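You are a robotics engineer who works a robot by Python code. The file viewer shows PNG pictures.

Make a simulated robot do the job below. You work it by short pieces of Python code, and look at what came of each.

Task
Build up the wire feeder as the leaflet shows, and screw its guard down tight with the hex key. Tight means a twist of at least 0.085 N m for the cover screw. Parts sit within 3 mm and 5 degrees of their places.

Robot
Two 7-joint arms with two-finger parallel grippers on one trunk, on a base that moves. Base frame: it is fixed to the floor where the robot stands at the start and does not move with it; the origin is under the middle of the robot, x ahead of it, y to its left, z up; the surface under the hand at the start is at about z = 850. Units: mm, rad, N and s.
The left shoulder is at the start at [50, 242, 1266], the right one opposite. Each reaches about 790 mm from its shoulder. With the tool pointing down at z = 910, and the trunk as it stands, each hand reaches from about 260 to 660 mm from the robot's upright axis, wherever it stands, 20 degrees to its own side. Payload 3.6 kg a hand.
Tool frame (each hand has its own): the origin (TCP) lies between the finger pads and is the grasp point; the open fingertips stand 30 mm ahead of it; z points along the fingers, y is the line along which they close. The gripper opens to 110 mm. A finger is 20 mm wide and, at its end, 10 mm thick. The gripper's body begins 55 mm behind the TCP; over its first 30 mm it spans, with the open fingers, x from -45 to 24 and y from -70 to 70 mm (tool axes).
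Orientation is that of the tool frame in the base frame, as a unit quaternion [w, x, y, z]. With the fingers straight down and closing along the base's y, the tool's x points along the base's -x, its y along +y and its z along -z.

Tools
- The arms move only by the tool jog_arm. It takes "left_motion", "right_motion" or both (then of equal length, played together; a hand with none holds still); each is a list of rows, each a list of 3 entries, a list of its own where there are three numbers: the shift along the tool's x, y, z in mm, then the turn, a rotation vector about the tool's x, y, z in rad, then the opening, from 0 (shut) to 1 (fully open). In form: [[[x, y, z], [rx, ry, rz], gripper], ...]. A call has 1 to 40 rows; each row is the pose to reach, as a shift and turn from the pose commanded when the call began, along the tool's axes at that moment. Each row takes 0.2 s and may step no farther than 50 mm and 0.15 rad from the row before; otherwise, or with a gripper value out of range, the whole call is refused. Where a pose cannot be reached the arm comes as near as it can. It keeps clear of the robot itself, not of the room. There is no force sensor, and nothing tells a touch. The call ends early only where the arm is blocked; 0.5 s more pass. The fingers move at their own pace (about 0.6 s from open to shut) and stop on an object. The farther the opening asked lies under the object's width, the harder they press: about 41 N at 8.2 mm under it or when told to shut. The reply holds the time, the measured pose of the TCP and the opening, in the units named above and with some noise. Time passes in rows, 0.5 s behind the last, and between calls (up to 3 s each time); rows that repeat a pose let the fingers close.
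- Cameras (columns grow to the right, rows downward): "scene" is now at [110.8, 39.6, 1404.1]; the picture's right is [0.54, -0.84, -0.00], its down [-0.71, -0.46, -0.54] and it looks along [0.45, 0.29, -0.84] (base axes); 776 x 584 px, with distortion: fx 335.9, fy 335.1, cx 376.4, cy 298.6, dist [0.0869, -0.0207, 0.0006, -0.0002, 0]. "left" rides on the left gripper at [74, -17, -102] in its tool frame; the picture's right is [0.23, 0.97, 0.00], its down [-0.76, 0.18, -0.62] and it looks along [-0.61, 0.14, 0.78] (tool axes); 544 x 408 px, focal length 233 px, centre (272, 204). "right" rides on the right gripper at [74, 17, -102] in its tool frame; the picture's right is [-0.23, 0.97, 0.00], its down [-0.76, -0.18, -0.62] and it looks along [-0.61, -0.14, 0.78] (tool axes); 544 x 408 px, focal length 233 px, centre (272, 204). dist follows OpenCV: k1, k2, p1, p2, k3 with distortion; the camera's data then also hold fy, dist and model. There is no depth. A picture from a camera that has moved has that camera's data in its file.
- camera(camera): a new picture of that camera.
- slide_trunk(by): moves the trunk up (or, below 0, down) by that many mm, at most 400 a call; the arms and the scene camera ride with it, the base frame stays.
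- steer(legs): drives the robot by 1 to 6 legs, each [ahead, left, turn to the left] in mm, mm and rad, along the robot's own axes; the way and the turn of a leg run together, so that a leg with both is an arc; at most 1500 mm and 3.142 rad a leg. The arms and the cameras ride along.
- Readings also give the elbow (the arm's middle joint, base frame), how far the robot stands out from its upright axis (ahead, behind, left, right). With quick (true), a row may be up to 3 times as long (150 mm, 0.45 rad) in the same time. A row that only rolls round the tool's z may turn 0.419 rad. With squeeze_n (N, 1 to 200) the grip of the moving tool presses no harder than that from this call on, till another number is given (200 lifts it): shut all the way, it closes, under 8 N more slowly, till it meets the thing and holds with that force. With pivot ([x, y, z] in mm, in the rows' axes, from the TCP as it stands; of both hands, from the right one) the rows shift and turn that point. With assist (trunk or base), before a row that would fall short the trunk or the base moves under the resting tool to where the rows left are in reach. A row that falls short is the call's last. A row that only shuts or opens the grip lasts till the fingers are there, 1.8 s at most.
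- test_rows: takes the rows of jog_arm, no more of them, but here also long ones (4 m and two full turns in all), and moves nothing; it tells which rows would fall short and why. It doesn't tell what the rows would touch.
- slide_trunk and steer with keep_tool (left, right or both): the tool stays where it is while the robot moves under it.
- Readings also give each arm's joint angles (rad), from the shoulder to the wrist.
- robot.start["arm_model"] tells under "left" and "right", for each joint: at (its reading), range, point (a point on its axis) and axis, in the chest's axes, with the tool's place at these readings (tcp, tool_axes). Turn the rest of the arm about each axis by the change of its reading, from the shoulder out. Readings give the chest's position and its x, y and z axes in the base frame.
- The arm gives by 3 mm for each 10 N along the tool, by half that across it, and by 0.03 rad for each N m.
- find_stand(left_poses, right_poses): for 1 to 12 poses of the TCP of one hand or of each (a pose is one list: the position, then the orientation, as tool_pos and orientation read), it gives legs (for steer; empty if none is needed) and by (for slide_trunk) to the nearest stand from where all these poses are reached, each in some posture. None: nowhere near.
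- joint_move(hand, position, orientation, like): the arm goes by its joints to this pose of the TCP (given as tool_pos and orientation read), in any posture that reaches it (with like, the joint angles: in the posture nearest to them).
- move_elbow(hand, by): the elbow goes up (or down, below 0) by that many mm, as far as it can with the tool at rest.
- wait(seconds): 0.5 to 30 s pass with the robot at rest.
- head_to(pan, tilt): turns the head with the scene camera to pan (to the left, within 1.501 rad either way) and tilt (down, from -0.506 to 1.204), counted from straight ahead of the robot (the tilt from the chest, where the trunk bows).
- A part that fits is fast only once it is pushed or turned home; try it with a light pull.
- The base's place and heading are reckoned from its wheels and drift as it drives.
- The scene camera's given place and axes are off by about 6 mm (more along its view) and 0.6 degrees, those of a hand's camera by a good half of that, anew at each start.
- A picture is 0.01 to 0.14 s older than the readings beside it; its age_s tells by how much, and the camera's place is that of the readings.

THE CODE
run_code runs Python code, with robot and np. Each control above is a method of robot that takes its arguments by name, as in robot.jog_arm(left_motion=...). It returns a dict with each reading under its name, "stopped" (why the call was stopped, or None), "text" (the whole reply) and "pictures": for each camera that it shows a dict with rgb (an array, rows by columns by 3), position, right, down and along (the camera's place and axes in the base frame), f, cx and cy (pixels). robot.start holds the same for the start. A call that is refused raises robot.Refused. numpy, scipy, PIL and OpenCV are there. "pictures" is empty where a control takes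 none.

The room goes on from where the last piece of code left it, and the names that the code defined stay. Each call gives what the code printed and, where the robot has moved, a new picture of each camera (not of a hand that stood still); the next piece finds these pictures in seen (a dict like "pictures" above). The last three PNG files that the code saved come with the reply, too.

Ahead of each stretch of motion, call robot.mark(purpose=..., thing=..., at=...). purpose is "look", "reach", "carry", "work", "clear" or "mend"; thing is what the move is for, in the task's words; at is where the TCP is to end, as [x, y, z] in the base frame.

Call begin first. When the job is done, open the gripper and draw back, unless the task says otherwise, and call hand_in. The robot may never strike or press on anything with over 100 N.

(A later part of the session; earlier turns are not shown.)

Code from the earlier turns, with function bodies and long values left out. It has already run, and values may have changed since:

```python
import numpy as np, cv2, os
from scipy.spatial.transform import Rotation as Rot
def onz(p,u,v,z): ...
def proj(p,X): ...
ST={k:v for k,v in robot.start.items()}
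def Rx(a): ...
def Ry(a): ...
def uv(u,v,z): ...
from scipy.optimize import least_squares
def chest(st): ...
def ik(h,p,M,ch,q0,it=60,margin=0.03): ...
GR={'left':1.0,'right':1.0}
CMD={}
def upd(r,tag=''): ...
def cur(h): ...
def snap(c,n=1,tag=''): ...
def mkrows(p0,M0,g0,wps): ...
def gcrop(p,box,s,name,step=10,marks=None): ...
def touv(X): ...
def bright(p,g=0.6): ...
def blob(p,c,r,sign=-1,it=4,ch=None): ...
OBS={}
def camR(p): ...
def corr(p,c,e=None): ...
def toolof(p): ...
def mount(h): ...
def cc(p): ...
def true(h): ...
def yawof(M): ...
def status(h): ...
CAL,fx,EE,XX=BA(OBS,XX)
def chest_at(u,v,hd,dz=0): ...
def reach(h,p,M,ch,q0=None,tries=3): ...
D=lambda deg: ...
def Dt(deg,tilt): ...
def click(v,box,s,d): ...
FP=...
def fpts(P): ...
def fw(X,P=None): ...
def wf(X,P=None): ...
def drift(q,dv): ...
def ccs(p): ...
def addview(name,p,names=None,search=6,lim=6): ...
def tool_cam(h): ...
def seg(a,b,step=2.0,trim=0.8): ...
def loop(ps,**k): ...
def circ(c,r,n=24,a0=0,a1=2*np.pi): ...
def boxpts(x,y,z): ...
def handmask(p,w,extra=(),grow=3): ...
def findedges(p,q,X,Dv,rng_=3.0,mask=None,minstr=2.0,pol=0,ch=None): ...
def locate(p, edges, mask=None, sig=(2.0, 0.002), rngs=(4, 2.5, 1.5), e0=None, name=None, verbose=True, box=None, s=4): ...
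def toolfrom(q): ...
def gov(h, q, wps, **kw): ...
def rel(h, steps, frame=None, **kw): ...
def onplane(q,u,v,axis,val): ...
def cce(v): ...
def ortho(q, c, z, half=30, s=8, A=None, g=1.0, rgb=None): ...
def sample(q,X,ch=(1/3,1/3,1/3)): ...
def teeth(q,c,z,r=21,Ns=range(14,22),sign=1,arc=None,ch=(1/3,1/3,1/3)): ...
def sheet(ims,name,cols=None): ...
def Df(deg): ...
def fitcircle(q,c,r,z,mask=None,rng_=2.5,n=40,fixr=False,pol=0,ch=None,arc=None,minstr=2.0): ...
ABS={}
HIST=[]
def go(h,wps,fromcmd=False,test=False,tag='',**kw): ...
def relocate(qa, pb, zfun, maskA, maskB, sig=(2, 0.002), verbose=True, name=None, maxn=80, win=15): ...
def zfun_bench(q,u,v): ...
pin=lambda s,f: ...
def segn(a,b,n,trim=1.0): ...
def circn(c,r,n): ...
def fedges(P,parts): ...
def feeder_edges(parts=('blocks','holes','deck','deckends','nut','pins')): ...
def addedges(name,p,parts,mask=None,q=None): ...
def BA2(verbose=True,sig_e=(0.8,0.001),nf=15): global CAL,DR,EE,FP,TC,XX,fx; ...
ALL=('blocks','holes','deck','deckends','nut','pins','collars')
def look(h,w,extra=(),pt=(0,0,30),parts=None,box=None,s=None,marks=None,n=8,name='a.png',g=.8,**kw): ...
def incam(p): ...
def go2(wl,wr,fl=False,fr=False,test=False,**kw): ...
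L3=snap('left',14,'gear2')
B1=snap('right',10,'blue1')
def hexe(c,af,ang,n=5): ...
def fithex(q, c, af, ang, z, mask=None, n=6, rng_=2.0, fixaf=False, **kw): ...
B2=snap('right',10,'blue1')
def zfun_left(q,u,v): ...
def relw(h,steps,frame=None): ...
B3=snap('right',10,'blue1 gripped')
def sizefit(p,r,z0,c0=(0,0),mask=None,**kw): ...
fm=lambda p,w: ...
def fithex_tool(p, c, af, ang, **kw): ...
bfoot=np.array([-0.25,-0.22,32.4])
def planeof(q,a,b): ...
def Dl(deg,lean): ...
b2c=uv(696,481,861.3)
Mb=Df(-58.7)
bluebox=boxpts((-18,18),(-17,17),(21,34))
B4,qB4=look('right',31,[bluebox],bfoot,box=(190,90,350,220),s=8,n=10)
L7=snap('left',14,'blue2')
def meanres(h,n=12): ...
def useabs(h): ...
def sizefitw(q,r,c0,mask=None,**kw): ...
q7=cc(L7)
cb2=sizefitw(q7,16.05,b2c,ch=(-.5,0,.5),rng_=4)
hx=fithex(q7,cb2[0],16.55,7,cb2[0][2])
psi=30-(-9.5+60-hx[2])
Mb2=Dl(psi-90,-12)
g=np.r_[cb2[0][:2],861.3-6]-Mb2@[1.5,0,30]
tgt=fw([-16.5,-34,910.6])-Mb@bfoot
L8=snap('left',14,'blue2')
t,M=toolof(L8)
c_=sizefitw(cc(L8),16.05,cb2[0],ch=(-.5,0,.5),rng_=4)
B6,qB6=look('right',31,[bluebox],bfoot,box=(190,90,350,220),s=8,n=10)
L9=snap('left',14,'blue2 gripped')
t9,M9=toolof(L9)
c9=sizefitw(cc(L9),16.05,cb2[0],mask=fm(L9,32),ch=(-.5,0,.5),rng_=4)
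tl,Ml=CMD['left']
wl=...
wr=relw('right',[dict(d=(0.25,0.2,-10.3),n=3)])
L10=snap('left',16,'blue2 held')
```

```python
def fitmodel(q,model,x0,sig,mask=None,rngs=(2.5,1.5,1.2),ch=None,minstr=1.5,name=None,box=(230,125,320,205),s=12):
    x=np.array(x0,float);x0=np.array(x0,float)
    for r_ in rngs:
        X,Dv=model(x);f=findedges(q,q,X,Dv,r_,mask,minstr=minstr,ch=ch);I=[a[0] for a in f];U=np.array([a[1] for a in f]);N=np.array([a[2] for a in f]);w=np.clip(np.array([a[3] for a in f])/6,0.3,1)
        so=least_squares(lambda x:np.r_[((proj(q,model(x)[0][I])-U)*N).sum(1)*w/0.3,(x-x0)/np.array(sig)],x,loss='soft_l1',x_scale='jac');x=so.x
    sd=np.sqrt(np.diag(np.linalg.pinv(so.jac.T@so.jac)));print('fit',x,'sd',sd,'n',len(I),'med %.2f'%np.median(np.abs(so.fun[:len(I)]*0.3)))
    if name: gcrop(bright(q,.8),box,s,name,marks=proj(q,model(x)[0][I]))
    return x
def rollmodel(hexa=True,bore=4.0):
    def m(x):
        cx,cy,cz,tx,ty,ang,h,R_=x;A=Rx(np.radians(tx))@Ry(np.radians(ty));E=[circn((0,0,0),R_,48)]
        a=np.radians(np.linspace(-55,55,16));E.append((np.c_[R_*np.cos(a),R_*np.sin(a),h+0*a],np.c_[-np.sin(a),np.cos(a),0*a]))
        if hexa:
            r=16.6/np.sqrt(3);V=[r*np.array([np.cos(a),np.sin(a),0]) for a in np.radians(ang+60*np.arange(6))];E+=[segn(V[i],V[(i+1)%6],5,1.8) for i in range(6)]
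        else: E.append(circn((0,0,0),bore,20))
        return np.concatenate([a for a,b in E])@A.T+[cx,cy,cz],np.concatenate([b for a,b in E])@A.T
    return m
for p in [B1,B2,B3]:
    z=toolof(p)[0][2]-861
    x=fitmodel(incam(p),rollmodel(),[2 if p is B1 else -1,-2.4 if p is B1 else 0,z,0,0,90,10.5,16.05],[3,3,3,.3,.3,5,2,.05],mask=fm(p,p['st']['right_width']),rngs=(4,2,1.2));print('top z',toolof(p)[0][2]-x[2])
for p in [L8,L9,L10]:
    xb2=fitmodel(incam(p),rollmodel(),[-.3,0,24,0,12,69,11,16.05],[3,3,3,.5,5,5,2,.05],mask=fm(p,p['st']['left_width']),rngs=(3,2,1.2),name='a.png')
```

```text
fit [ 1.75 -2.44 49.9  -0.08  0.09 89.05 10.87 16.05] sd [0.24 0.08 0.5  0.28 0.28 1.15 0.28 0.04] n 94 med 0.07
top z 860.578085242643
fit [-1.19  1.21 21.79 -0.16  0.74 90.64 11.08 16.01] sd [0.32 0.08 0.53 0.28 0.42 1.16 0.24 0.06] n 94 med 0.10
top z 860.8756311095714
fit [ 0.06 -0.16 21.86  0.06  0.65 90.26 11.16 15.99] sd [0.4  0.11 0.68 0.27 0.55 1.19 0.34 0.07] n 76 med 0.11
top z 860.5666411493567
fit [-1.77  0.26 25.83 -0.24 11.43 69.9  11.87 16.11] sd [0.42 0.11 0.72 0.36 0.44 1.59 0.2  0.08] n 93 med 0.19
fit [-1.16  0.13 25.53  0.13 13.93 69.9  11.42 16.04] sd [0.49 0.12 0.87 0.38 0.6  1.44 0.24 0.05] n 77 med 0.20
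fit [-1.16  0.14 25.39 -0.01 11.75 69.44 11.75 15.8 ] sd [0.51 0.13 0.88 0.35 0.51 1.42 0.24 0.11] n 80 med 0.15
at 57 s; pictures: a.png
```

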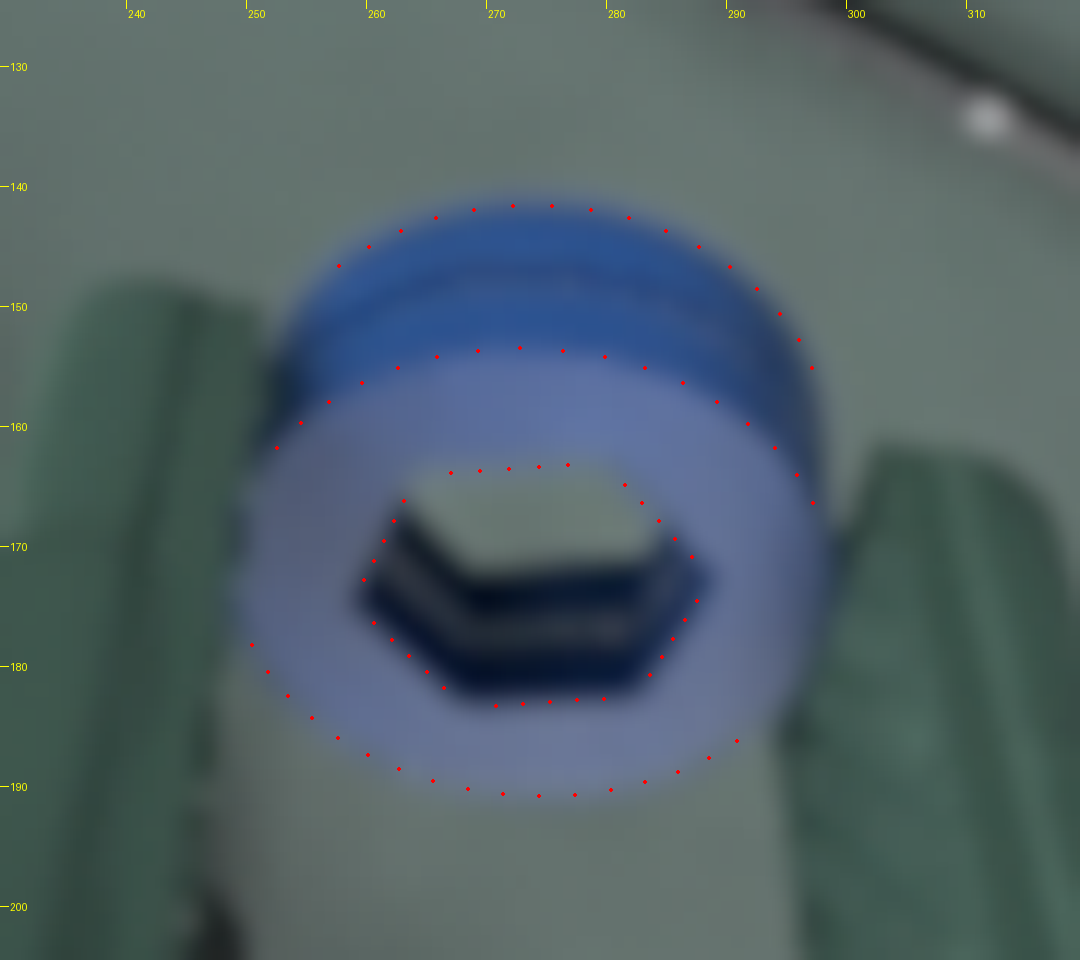

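```python
HIST[-1]['contact']=True
robot.mark(purpose='clear',thing='first blue roll',at=[float(a) for a in fw([-16.5,-34,978])])
r=rel('right',[dict(d=(0,0,2.5),g=0.28,n=1),dict(d=(0,0,2.8),g=0.325,n=1),dict(d=(0,0,4),g=0.325,n=1),dict(d=(0,0,28),n=1),dict(d=(0,0,50),g=0.36,n=1)])
PB1,qPB1=look('right',40,box=(180,20,380,200),s=7,n=10)
def fitroll_world(q,c,z,**kw): 
    c_,r_,n_,md=fitcircle(q,fw([c[0],c[1],z]),16.05,z,**kw);return wf(c_),r_,n_,md
print(fitroll_world(qPB1,(-16.5,-34),908,ch=(-.5,0,.5)))
print(teeth(qPB1,fw([-16.5,34,0]),896.8,Ns=[16],r=20.5,arc=(-120,60)),fithex(qPB1,fw([-16.5,34,0]),16,-10,908.8,minstr=1))
addview('L10',L10,[]);addview('L7',L7,['blk2'])
print([touv(onz(cc(L3),u,v,0)) for u,v in [(341,71),(388,37)]],[touv(onz(cce('L2'),u,v,0)) for u,v in [(351,121),(360,122)]])
```

```text
right true [313.6  292.   975.42] yaw -46.27 | off [ 0.57 -0.83 -4.28] deg [0.15 0.01 0.11] | read-true [1.4  2.1  0.58] w 39.4 q [ 1.68  0.07 -1.94  1.94 -2.09  1.44 -0.99] t 59.0
     abs residual [ 1.73  0.71 -1.4 ] [ 0.29  0.1  -0.27]
locate: n 198 med|r| 0.12 e [-0.1   0.26  1.59] [-0.07  0.    0.  ]
point in feeder frame [-14.98 -34.02 947.1 ] yaw rel -58.88 lean [0.   0.08]
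(array([-16.2 , -34.48, 908.  ]), np.float64(16.286005096191392), 40, 0.11519498939767558)
{16: (np.float64(28.1), np.float64(-9.62))} (array([296.83, 358.34, 908.8 ]), np.float64(15.935817444274525), np.float64(-9.165617920308987), 36, 0.10128831783464314)
[array([898.43, 700.01,   0.  ]), array([902.48, 884.37,   0.  ])] [array([901.14, 859.88,   0.  ]), array([912.76, 911.12,   0.  ])]
at 59 s; pictures: scene, right, a.png
```

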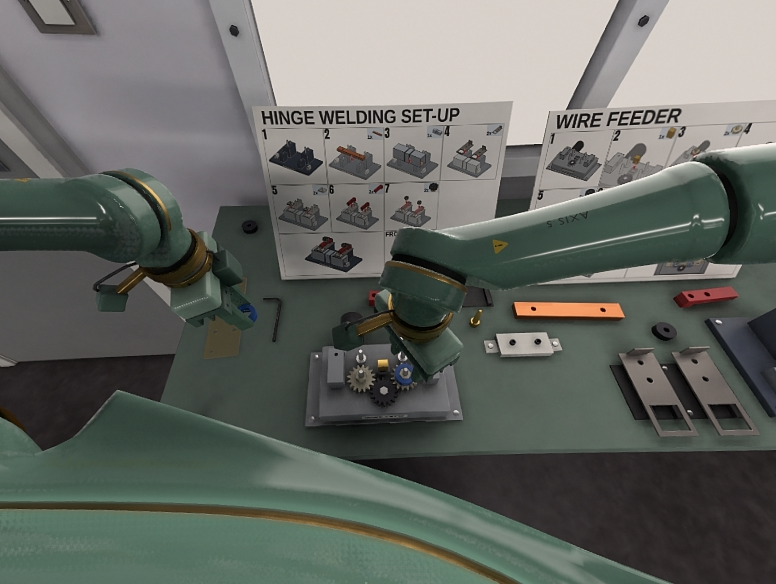

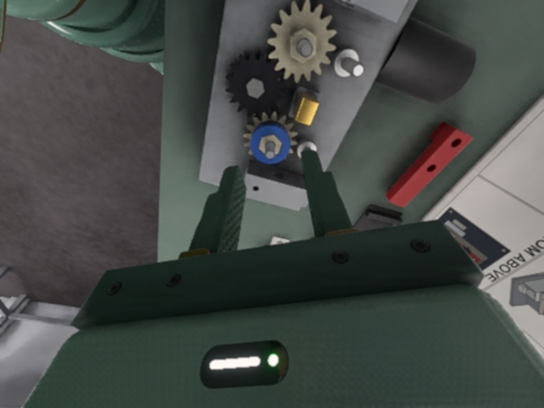

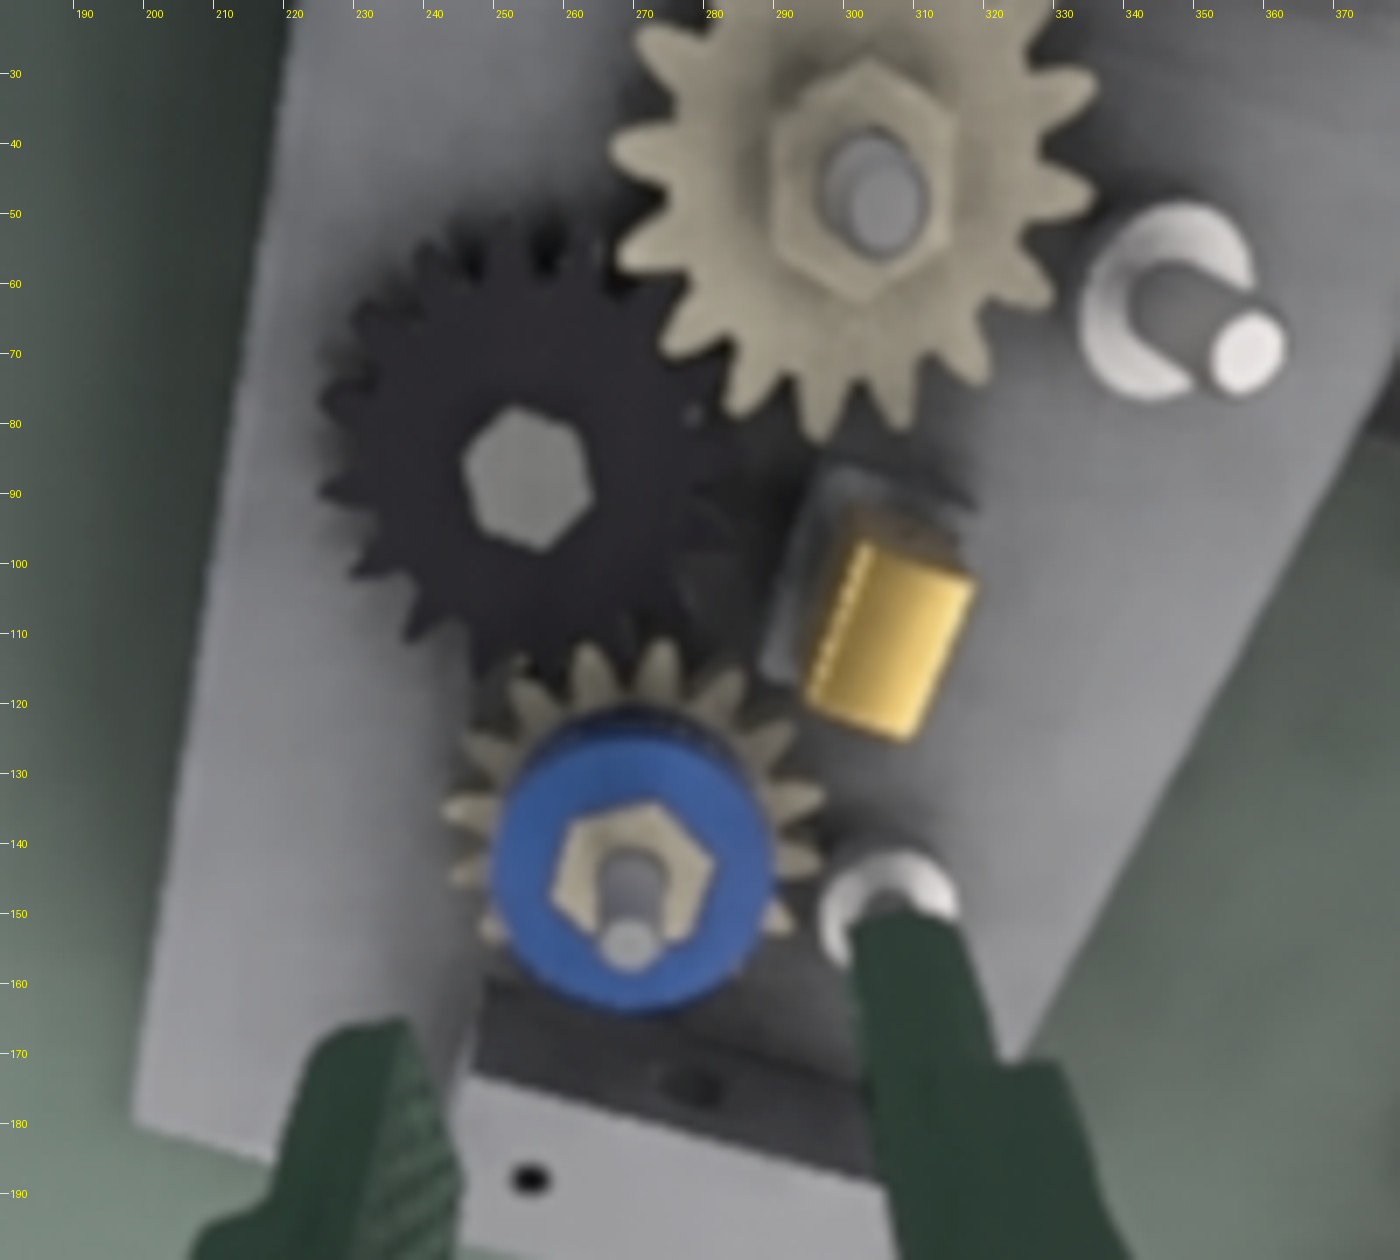

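```python
b2foot=np.array([1.5,0.1,36.5]);Mb2=Dl(-60.3,-12);tgt=fw([-16.5,34,914])-Mb2@b2foot
k1=XX['blk'];Mk1=Df(-35)
useabs('left');useabs('right')
wl=[dict(p=fw([55,190,985]),n=2),dict(p=tgt+[0,0,32]+uv(8,20,0),M=Mb2,v=40),dict(p=tgt+[0,0,20],n=2),dict(p=tgt,n=3)]
wr=[dict(p=fw([0,-200,995]),v=45,M=Df(-50)),dict(p=[k1[0],k1[1],975],M=Mk1,g=0.42,v=45),dict(p=[k1[0],k1[1],915],n=3)]
go2(wl,wr,True,True,test=True)
robot.mark(purpose='carry',thing='second blue roll (left hand); right hand reaches for a black roll',at=[float(a) for a in tgt-[0,0,17]])
r=go2(wl,wr,True,True)
bluebox2=boxpts((-19,20),(-17,17),(20,41))
L11,qL11=look('left',31,[bluebox2],b2foot,box=(190,90,350,220),s=8,n=12)
K1=snap('right',10,'black1');gcrop(bright(K1,.7),(140,60,380,230),6,'b.png')
```

```text
[11, 15] left hand would fall short: row 4, 5 (row 4: joint 4 at its end (1 is at the shoulder); short by 26.0 mm and 0.035 rad; the last pose is in reach with the trunk moved by 100.0 mm; with assist the robot looks for a place from which the rows are in reach)
left true [316.74 455.63 980.92] yaw -55.38 | off [23.77 92.96 30.91] deg [ 0.26  0.01 -7.7 ] | read-true [1.46 0.27 1.08] w 31.0 q [ 1.18  1.06 -1.54  2.51  1.5  -1.63  1.11] t 61.2
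     abs residual [23.66 90.68 31.51]
right true [383.14  97.69 992.16] yaw -35.51 | off [-115.    249.35   77.16] deg [  0.02   0.12 -13.13] | read-true [ 1.36  0.61 -0.86] w 40.2 q [ 1.85  0.62 -2.11  2.   -1.97  1.32 -1.67] t 61.2
     abs residual [-116.15  249.33   78.05]
locate: n 140 med|r| 0.21 e [ 1.09 -1.25  2.47] [ 0.42 -0.01  0.05]
point in feeder frame [ 27.38 118.76 946.85] yaw rel -67.95 lean [  4.63 -10.4 ]
at 61 s; pictures: scene, right, left, a.png, b.png
```

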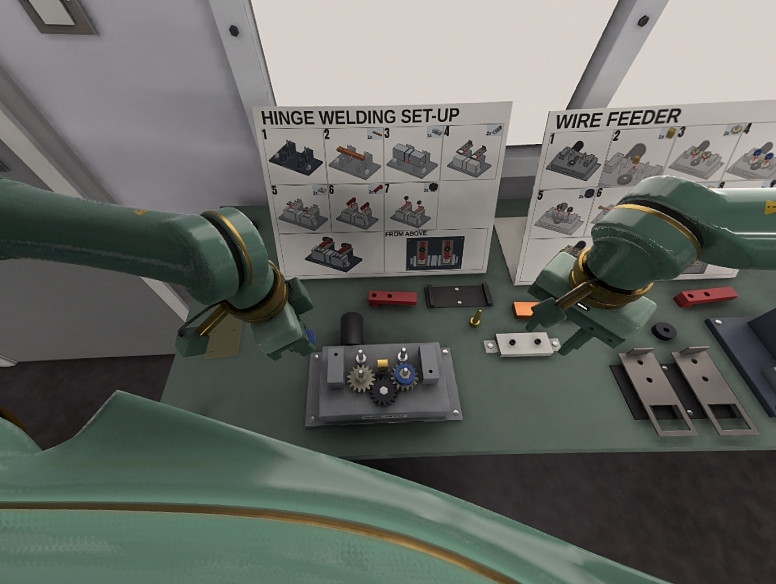

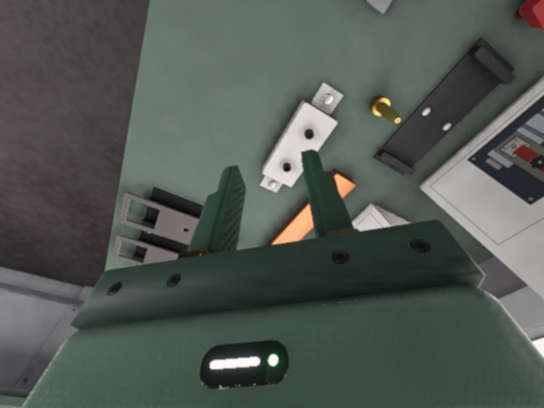

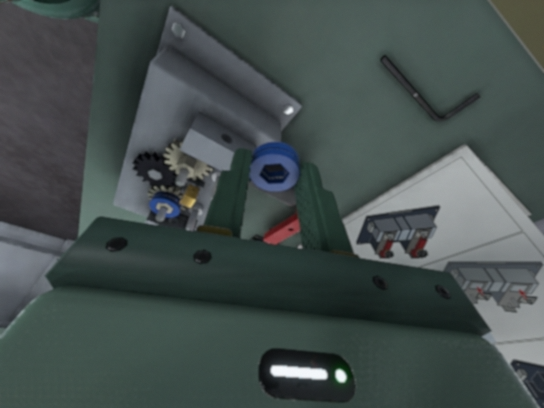

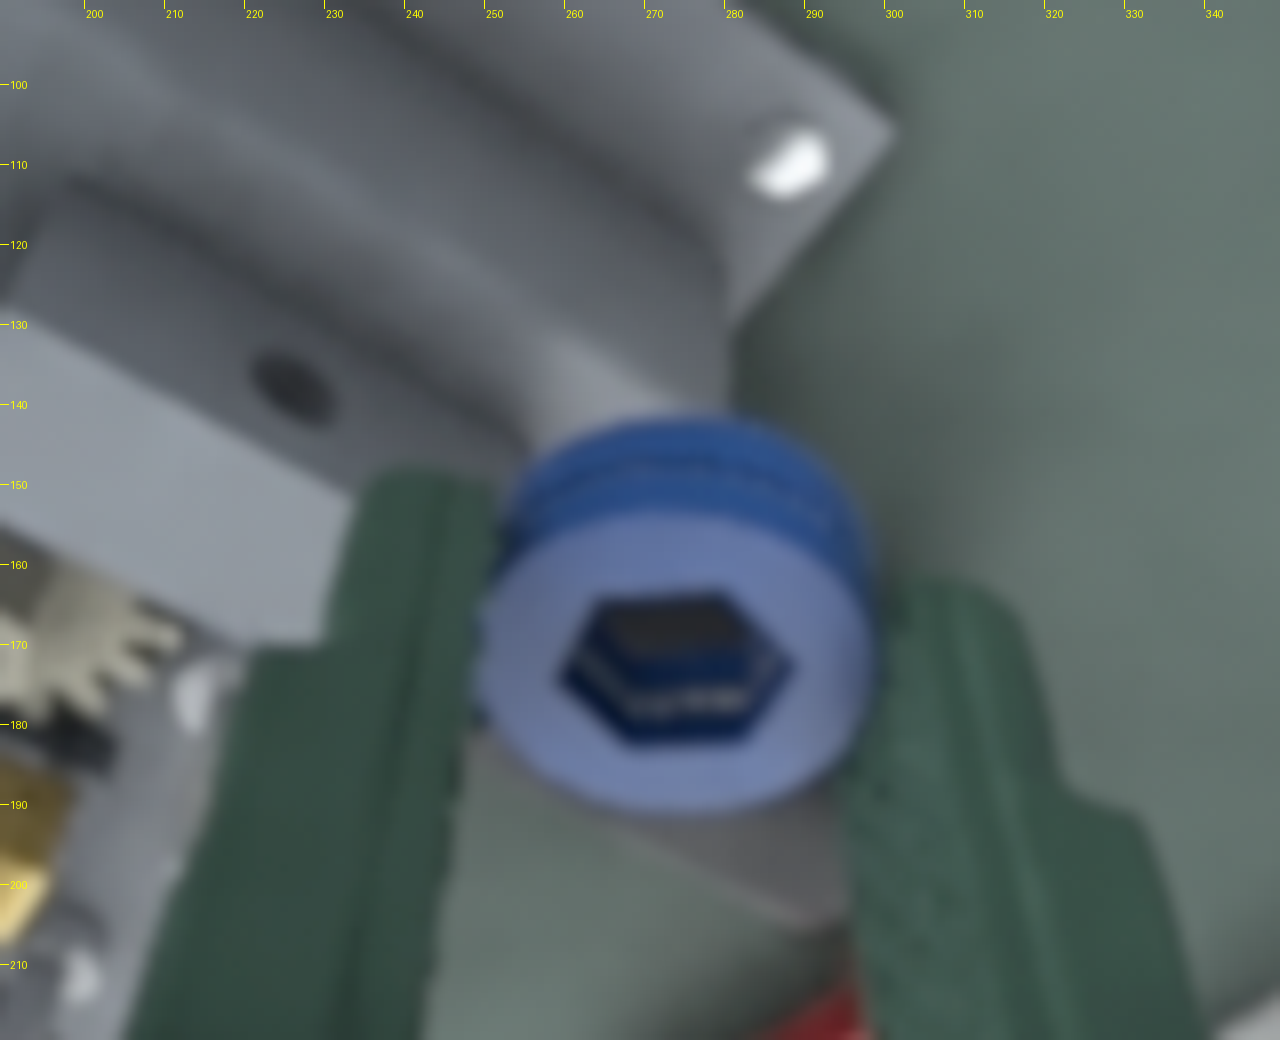

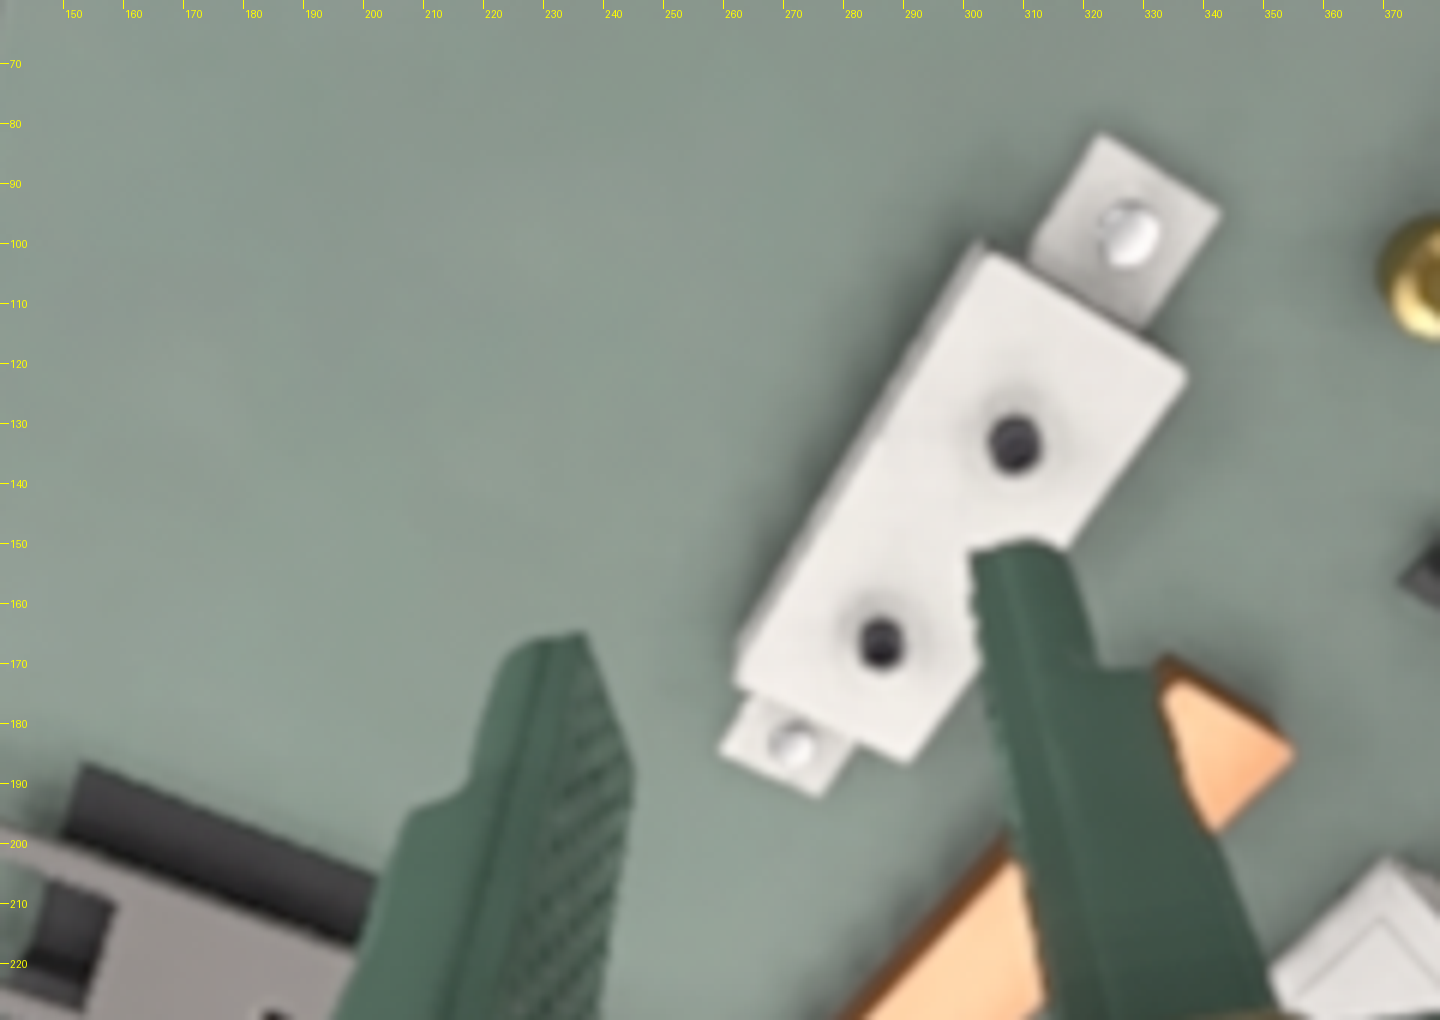

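```python
print(r['text'])
def resetabs(h):
    HIST[:]=[x for x in HIST if not(x['h']==h and np.linalg.norm(x['true'][0]-x['abs'][0])>12)]
    r_,a_=meanres(h);t,M=true(h);ABS[h]=(t-r_,Rot.from_rotvec(-a_).as_matrix()@M);CMD[h]=(t,M)
resetabs('left');resetabs('right');GR['left']=0.;GR['right']=ST['right_width']/110
c0,C0=chest(ST)
for dz in (0,30,60,90):
    ch=(c0+[0,0,dz],C0);o=[]
    for nm,h,p,M in [('hover','left',tgt+[0,0,24],Mb2),('down','left',tgt-[0,0,17],Mb2),('hov120','left',fw([-16.5,34,938])-Dl(-120.3,-12)@b2foot,Dl(-120.3,-12)),('k1','right',np.r_[k1[:2],885],Mk1),('k2','left',np.r_[XX['blk2'][:2],887],Df(-25)),('k2put','left',fw([16.5,34,968]),Df(-60))]:
        q,e=ik(h,p,M,ch,ST[h+'_joint angles'],margin=0.0);o.append(f'{nm}:{e*300:.0f} q4={q[3]:.2f}')
    print(dz,o)
```

```text
clock: 61.2
left_tool_pos: [318.2, 455.9, 982.0]
left_orientation: [0.09, 0.462, 0.881, -0.046]
left_width: 31.0
left_joint angles: [1.182, 1.065, -1.539, 2.51, 1.499, -1.632, 1.11]
left_elbow: [269.5, 772.0, 1191.2]
left hand out of reach, approached as far as the arm can: row 5 (row 5: joint 4 at its end (1 is at the shoulder); short by 37.0 mm and 0.07 rad)
right_tool_pos: [384.5, 98.3, 991.3]
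right_orientation: [-0.001, 0.305, 0.952, 0.0]
right_width: 40.2
right_joint angles: [1.85, 0.62, -2.114, 2.004, -1.969, 1.318, -1.665]
right_elbow: [273.6, -138.5, 1306.4]
left joints allow a turn about the tool's z of: [4.014, -1.92]
right joints allow a turn about the tool's z of: [5.236, -1.396]
trunk travel left (down, up): [-385.0, 378.0]
robot x, y, heading: [3.9, 300.8, -0.118]
stands out: [461.0, 284.0, 562.0, 476.0]
chest position: [34.1, 298.6, 1271.3]
chest axes: [[0.9895, -0.1187, -0.0822], [0.1191, 0.9929, 0.0], [0.0816, -0.0097, 0.9966]]
head pan, tilt: [0.3, 1.0]
0 ['hover:0 q4=2.45', 'down:0 q4=2.38', 'hov120:0 q4=2.35', 'k1:0 q4=1.02', 'k2:0 q4=0.73', 'k2put:0 q4=2.22']
30 ['hover:0 q4=2.40', 'down:0 q4=2.31', 'hov120:0 q4=2.30', 'k1:0 q4=0.92', 'k2:0 q4=0.57', 'k2put:0 q4=2.17']
60 ['hover:0 q4=2.34', 'down:0 q4=2.24', 'hov120:0 q4=2.24', 'k1:2 q4=0.81', 'k2:1 q4=0.19', 'k2put:0 q4=2.11']
90 ['hover:0 q4=2.27', 'down:0 q4=2.16', 'hov120:0 q4=2.17', 'k1:9 q4=0.73', 'k2:25 q4=0.12', 'k2put:0 q4=2.05']
at 61 s; pictures: none, as the robot has not moved
```

```python
def _run(W,F_,test=False,force=False,**kw):
    R_={}
    for h in W:
        p0,M0=CMD[h] if F_[h] else true(h);R_[h]=mkrows(p0,M0,GR[h],W[h])
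    n=max(len(R_[h][0]) for h in R_);a={h+'_motion':R_[h][0]+[R_[h][0][-1]]*(n-len(R_[h][0])) for h in R_}
    r=robot.test_rows(**a)
    if test or ('every row is in reach' not in r['text'] and not force):
        print([len(R_[h][0]) for h in R_],r['text'])
        if test: return 'every row is in reach' in r['text']
        raise RuntimeError('not in reach')
    r=robot.jog_arm(**a,**kw);upd(r)
    for ln in r['text'].split('\n'):
        if any(k in ln for k in('out of reach','block','short','stopp','backed')): print('!!',ln)
    for h in R_:
        rows,(p,M,g)=R_[h];CMD[h]=(p,M);GR[h]=g;a_,A=ABS[h];ABS[h]=(a_+A@rows[-1][0],A@Rot.from_rotvec(rows[-1][1]).as_matrix())
        t,Mt=status(h);print('     abs residual',t-ABS[h][0]);HIST.append(dict(h=h,abs=ABS[h],true=(t,Mt),read=cur(h),q=np.array(ST[h+'_joint angles']),ch=chest(ST),step=np.linalg.norm(rows[-1][0]),t=ST['clock']))
    return r
def go(h,wps,fromcmd=False,**kw): return _run({h:wps},{h:fromcmd},**kw)
def go2(wl,wr,fl=False,fr=False,**kw): return _run({'left':wl,'right':wr},{'left':fl,'right':fr},**kw)
fp=lambda u,v,z:fw([u,v,z])-Mb2@b2foot
wl=[dict(p=fp(36,70,938),M=Mb2,n=2),dict(p=fp(15,36,937),n=1),dict(p=fp(-16.5,34,936),n=2),dict(p=fp(-16.5,34,930),n=1),dict(p=fp(-16.5,34,914.5),n=3)]
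wr=[dict(p=[k1[0],k1[1],975],M=Mk1,g=0.42,v=45),dict(p=[k1[0],k1[1],915],n=3)]
r=go2(wl,wr,True,True)
L11,qL11=look('left',31,[bluebox2],b2foot,box=(190,90,350,220),s=8,n=12)
K1=snap('right',10,'black1');gcrop(bright(K1,.7),(140,60,380,230),6,'b.png')
```

```text
left true [294.35 362.59 951.68] yaw -47.71 | off [ 1.38 -0.08  1.17] deg [-0.17  0.31 -0.03] | read-true [ 0.25 -0.49  0.12] w 31.0 q [ 1.16  0.66 -1.66  2.41  1.41 -1.81  1.62] t 63.7
     abs residual [ 1.14 -2.31  1.35]
right true [ 497.35 -149.94  915.49] yaw -22.35 | off [-0.79  1.73  0.49] deg [ 0.   -0.08  0.03] | read-true [-0.15 -0.06 -0.19] w 45.5 q [ 1.62  0.74 -2.15  1.11 -1.63  1.21 -2.91] t 63.7
     abs residual [-1.11  2.02  1.61]
locate: n 159 med|r| 0.27 e [-0.96 -1.72  0.1 ] [0.09 0.03 0.21]
point in feeder frame [-16.43  32.51 915.63] yaw rel -60.12 lean [  5.6  -10.34]
at 64 s; pictures: scene, right, left, a.png, b.png
```

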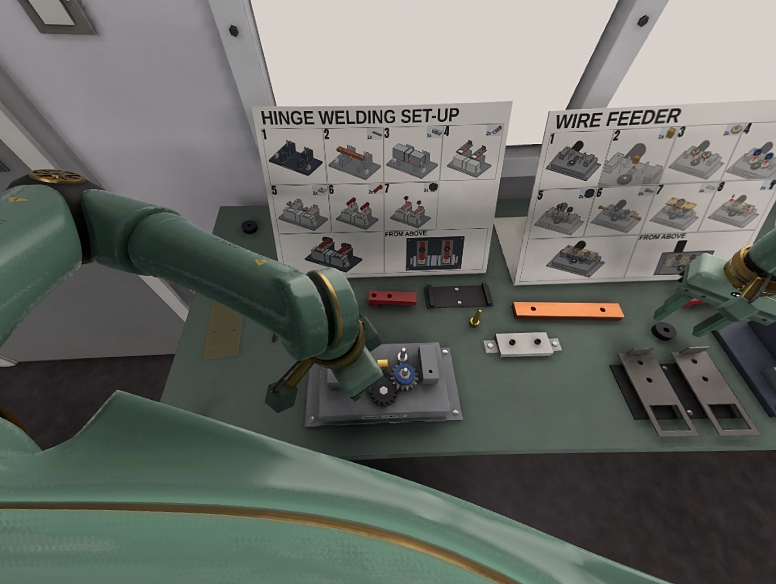

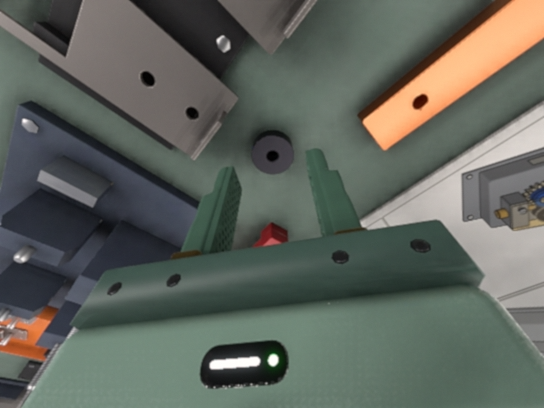

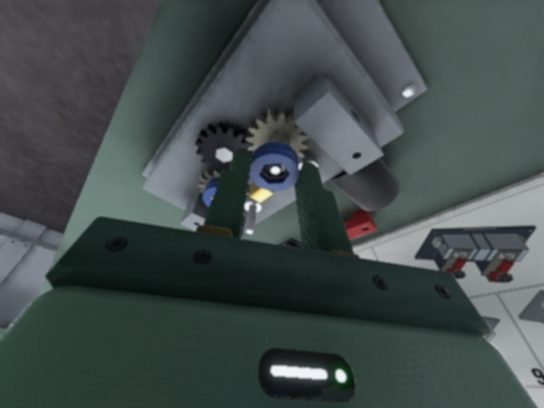

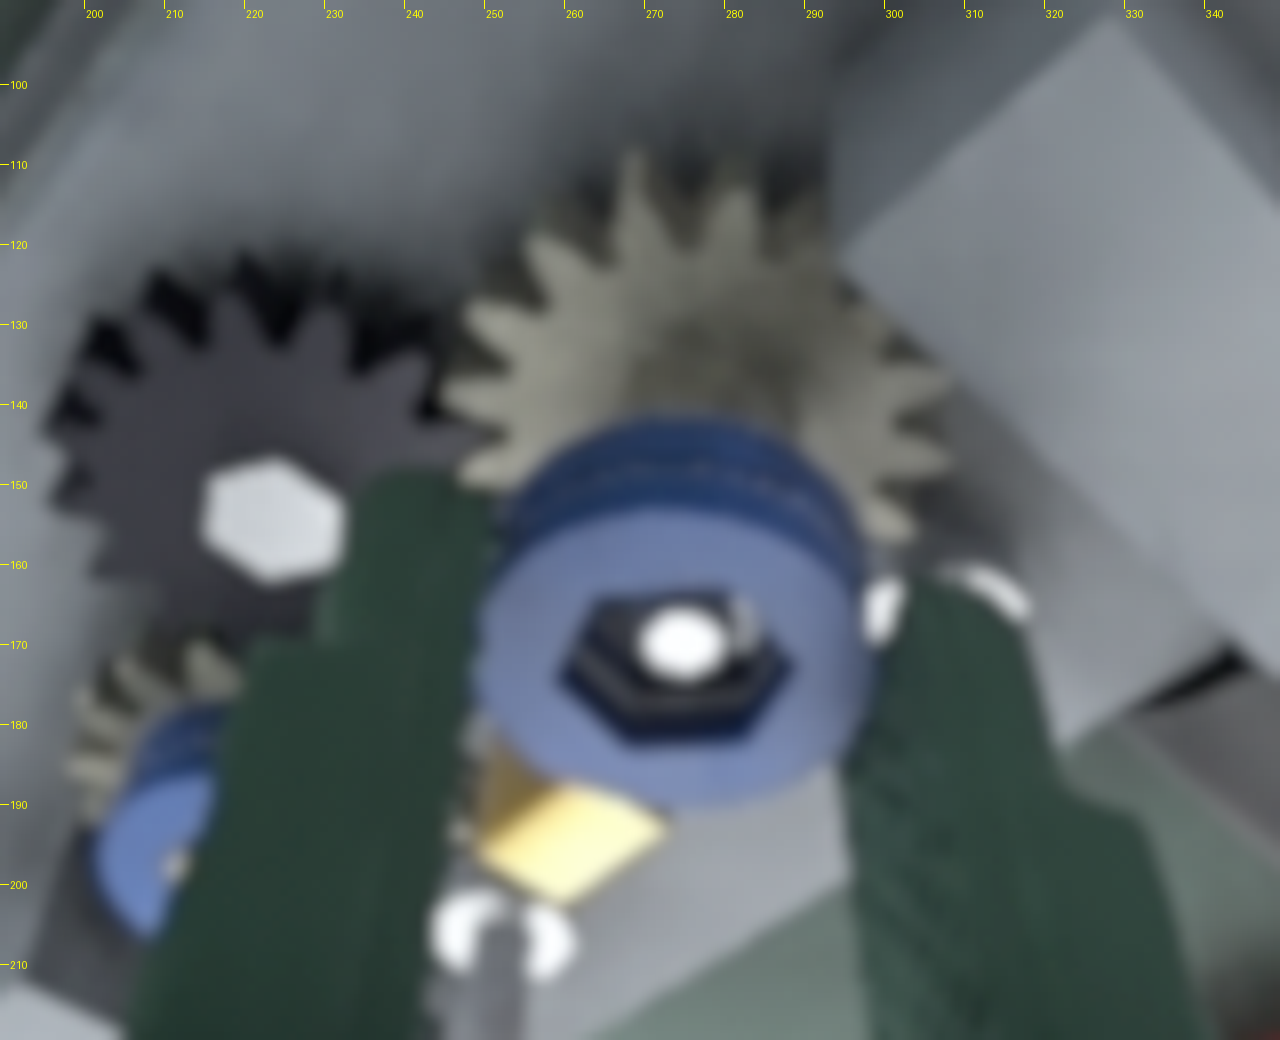

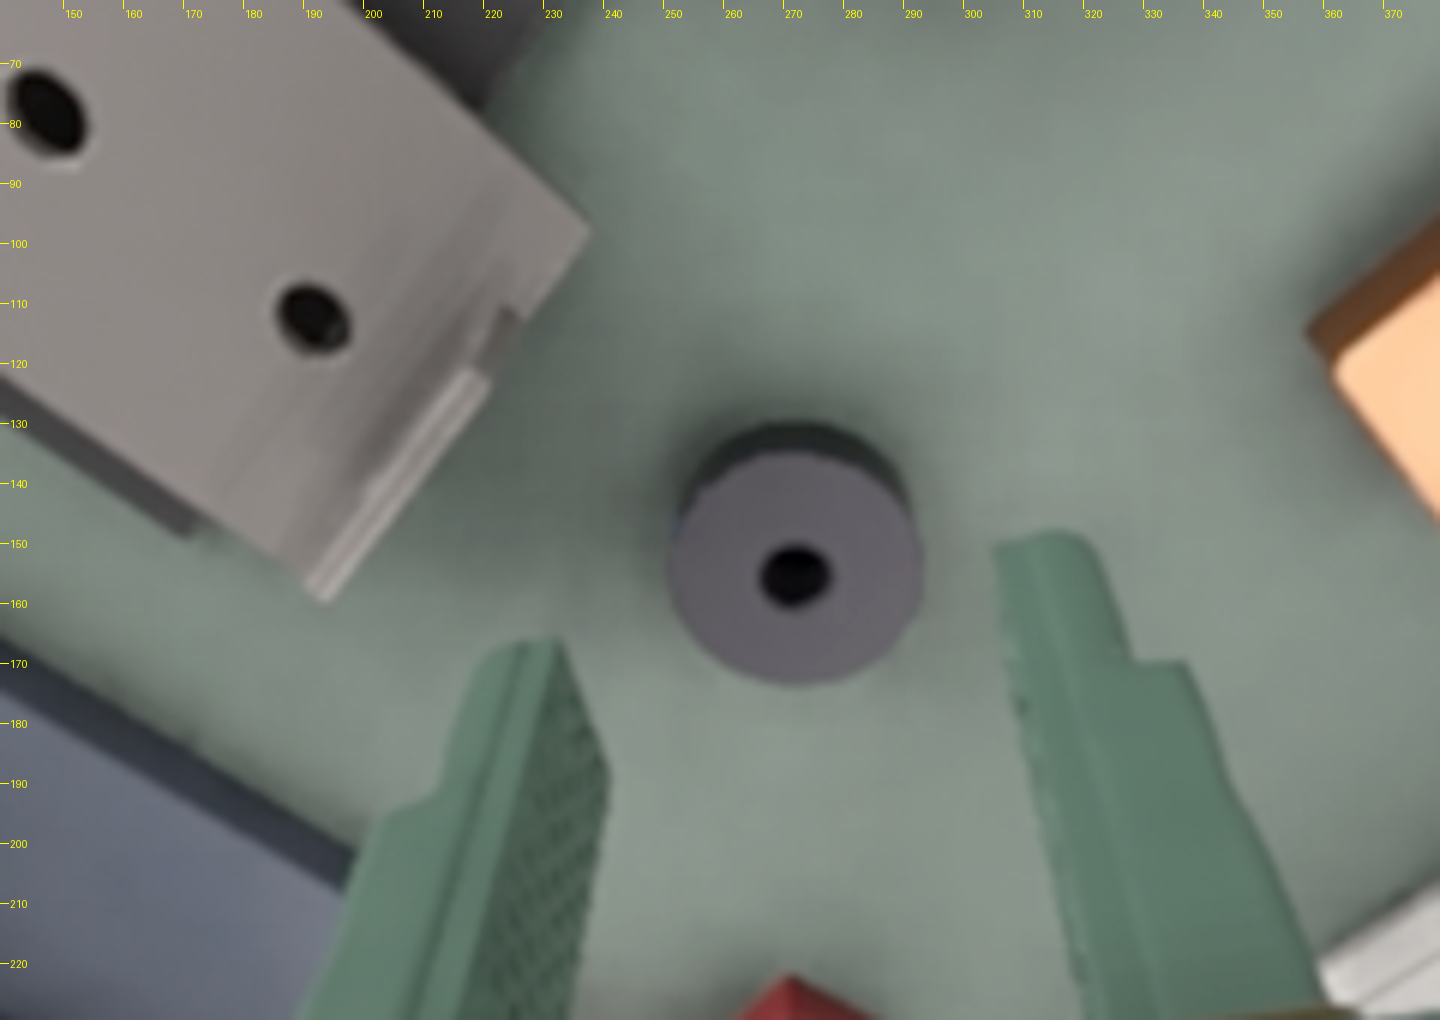

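```python
P2=('blocks','holes','nut','pinFL','colR','pinBR')
for parts in [ALL,P2,('blockL','holeL','nut','pinFL')]:
    q=locate(L11,feeder_edges(parts),handmask(L11,31,[bluebox2]),sig=(2,.001),name='a.png',box=(170,60,420,240),s=6);t,M=toolfrom(q);print(wf(t+M@b2foot))
    c_=blob(L11,(274.7,169.9),5.5,sign=1);print('  pin top',c_,wf(onz(q,*c_,FP['zp'])))
xb=fitmodel(incam(L11),rollmodel(),[-.9,0,25,0,12,69.5,11.8,16.05],[3,3,1,.5,1,5,.3,.05],mask=fm(L11,31),rngs=(2,1.5,1.2))
addview('K1',K1,['blk','p3','p4','cu2']);print([k for k in OBS if k[0]=='K1'])
xk=fitmodel(incam(K1),rollmodel(False),[0,0,54.5,0,0,0,12,16.0],[3,3,1,.2,.2,5,2,.5],mask=fm(K1,45.5),rngs=(4,2,1.2),name='b.png');t,M=toolof(K1);print(t+M@xk[:3])
```

```text
locate: n 159 med|r| 0.27 e [-0.96 -1.72  0.1 ] [0.09 0.03 0.21]
[-16.43  32.51 915.63]
  pin top [274.93 169.85] [-17.02  34.21 925.6 ]
locate: n 102 med|r| 0.17 e [-0.68 -1.6  -0.42] [-0.02  0.    0.24]
[-16.09  32.36 915.27]
  pin top [274.93 169.85] [-16.89  34.33 925.6 ]
locate: n 78 med|r| 0.19 e [-0.59 -1.66 -0.57] [-0.01  0.01  0.25]
[-16.    32.32 915.1 ]
  pin top [274.93 169.85] [-16.9   34.39 925.6 ]
fit [-1.39  0.17 25.87 -0.44 12.23 68.33 11.34 15.99] sd [0.4  0.11 0.68 0.39 0.42 1.32 0.21 0.08] n 78 med 0.09
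[('K1', 'blk'), ('K1', 'p3'), ('K1', 'p4'), ('K1', 'cu2')]
fit [ 0.97  0.8  48.5  -0.06  0.07  0.   10.1  15.4 ] sd [1.31 0.31 2.66 0.21 0.21 5.   0.33 0.27] n 84 med 0.17
[ 496.82 -148.83  866.99]
at 64 s; pictures: a.png, b.png
```

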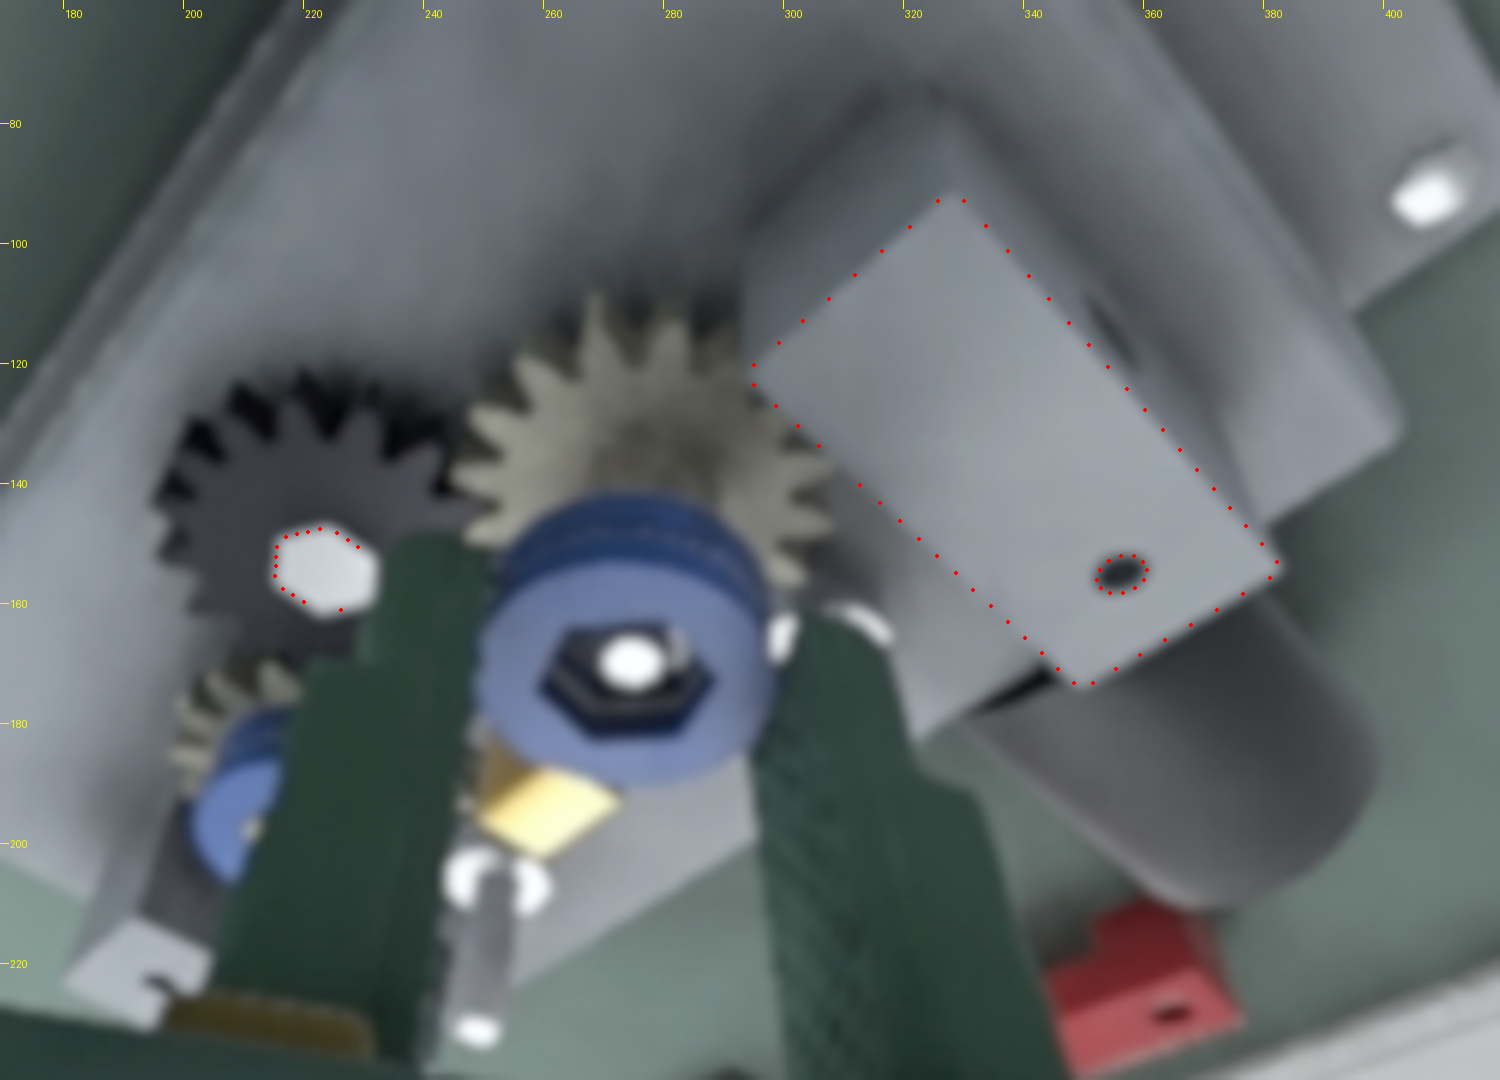

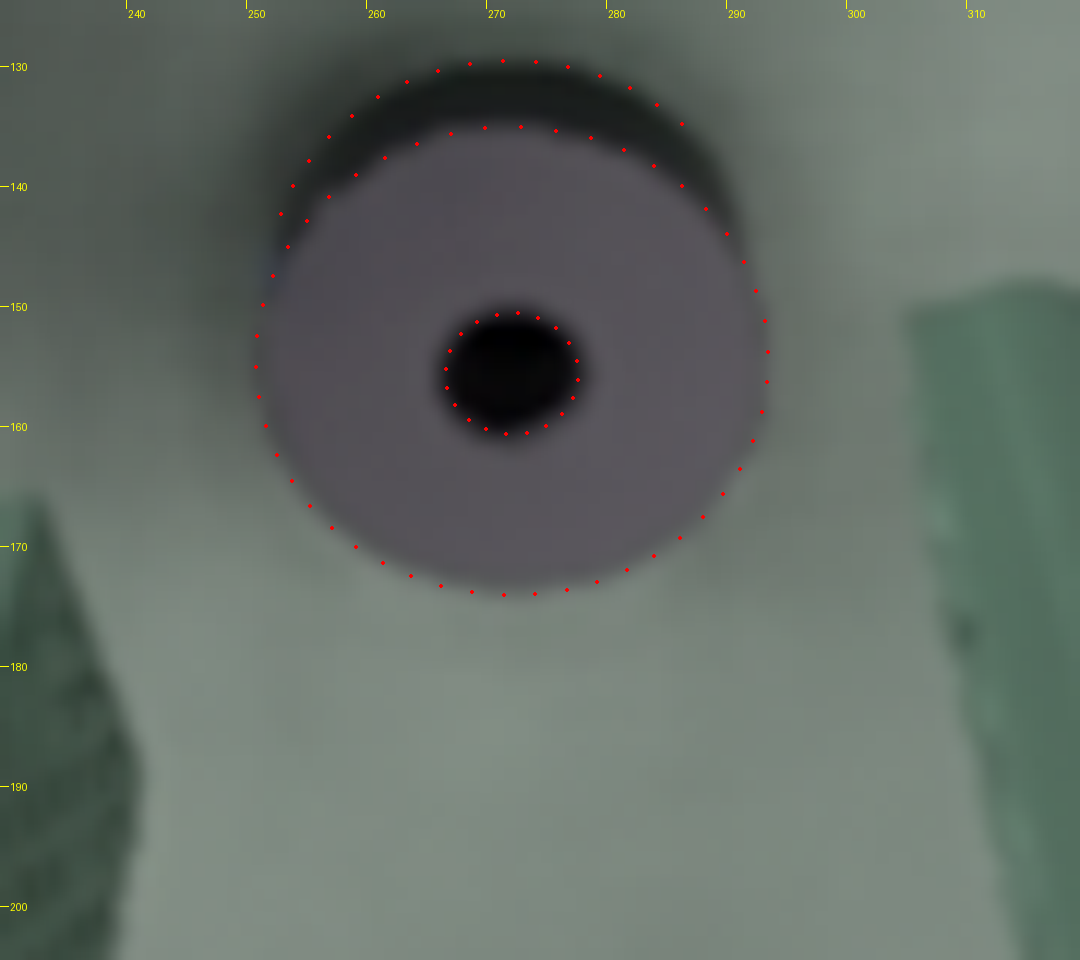

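```python
b2foot=np.array([1.2,0.15,36.65]);PL=('blocks','holes','nut','colR','pinBR')
CMD['right']=toolof(K1);t,M=toolof(K1);kc=t+M@[-2.1,0.1,54.7];print(kc)
wr=[dict(p=[kc[0],kc[1],897],M=Mk1,g=0.39,n=1),dict(p=[kc[0],kc[1],885.5],n=2)]
r=go2(relw('left',[dict(d=(-0.8,1.9,-4.4),n=2)]),wr,True,True)
def lookpin(h,w,extra,foot,pinuv,parts,n=12,**kw):
    p,q=look(h,w,extra,foot,parts=parts,n=n,**kw);c0=proj(q,fw([*pinuv,FP['zp']]))[0];c_=blob(p,c0,5.5,sign=1)
    if c_ is not None: print('  pin top seen at',wf(onz(q,*c_,FP['zp'])))
    return p,q
L12,qL12=lookpin('left',31,[bluebox2],b2foot,(-16.5,34),PL,box=(190,90,350,220),s=8)
K2=snap('right',10,'black1');z=toolof(K2)[0][2]-860.8
xk=fitmodel(incam(K2),rollmodel(False,4.2),[0,0,z,0,0,0,10.6,16.0],[3,3,1,.2,.2,5,1,.05],mask=fm(K2,43),rngs=(4,2,1.2),name='b.png');print(z)
```

```text
[ 499.4  -150.64  860.79]
left true [291.59 362.04 947.07] yaw -47.62 | off [-0.18 -2.3   0.96] deg [-0.21  0.27  0.06] | read-true [ 0.41  0.16 -0.67] w 31.0 q [ 1.15  0.66 -1.66  2.4   1.39 -1.8   1.62] t 64.8
     abs residual [-0.43 -4.56  1.14]
right true [ 500.51 -151.08  884.3 ] yaw -22.31 | off [ 1.11 -0.44 -1.2 ] deg [ 0.01 -0.1   0.07] | read-true [-0.41  0.08  0.6 ] w 42.8 q [ 1.53  0.7  -2.12  1.01 -1.61  1.17 -2.94] t 64.8
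     abs residual [-0.    1.6   0.41]
locate: n 79 med|r| 0.15 e [ 0.51  0.01 -0.63] [-0.02  0.01  0.09]
point in feeder frame [-17.37  33.3  910.35] yaw rel -60.15 lean [  5.61 -10.5 ]
  pin top seen at [-16.93  34.49 925.6 ]
fit [ 0.35 -0.07 24.   -0.06 -0.31 -0.   11.3  15.86] sd [0.57 0.15 0.98 0.2  0.43 5.   0.29 0.13] n 82 med 0.30
23.4984374992315
at 65 s; pictures: scene, right, left, a.png, b.png
```

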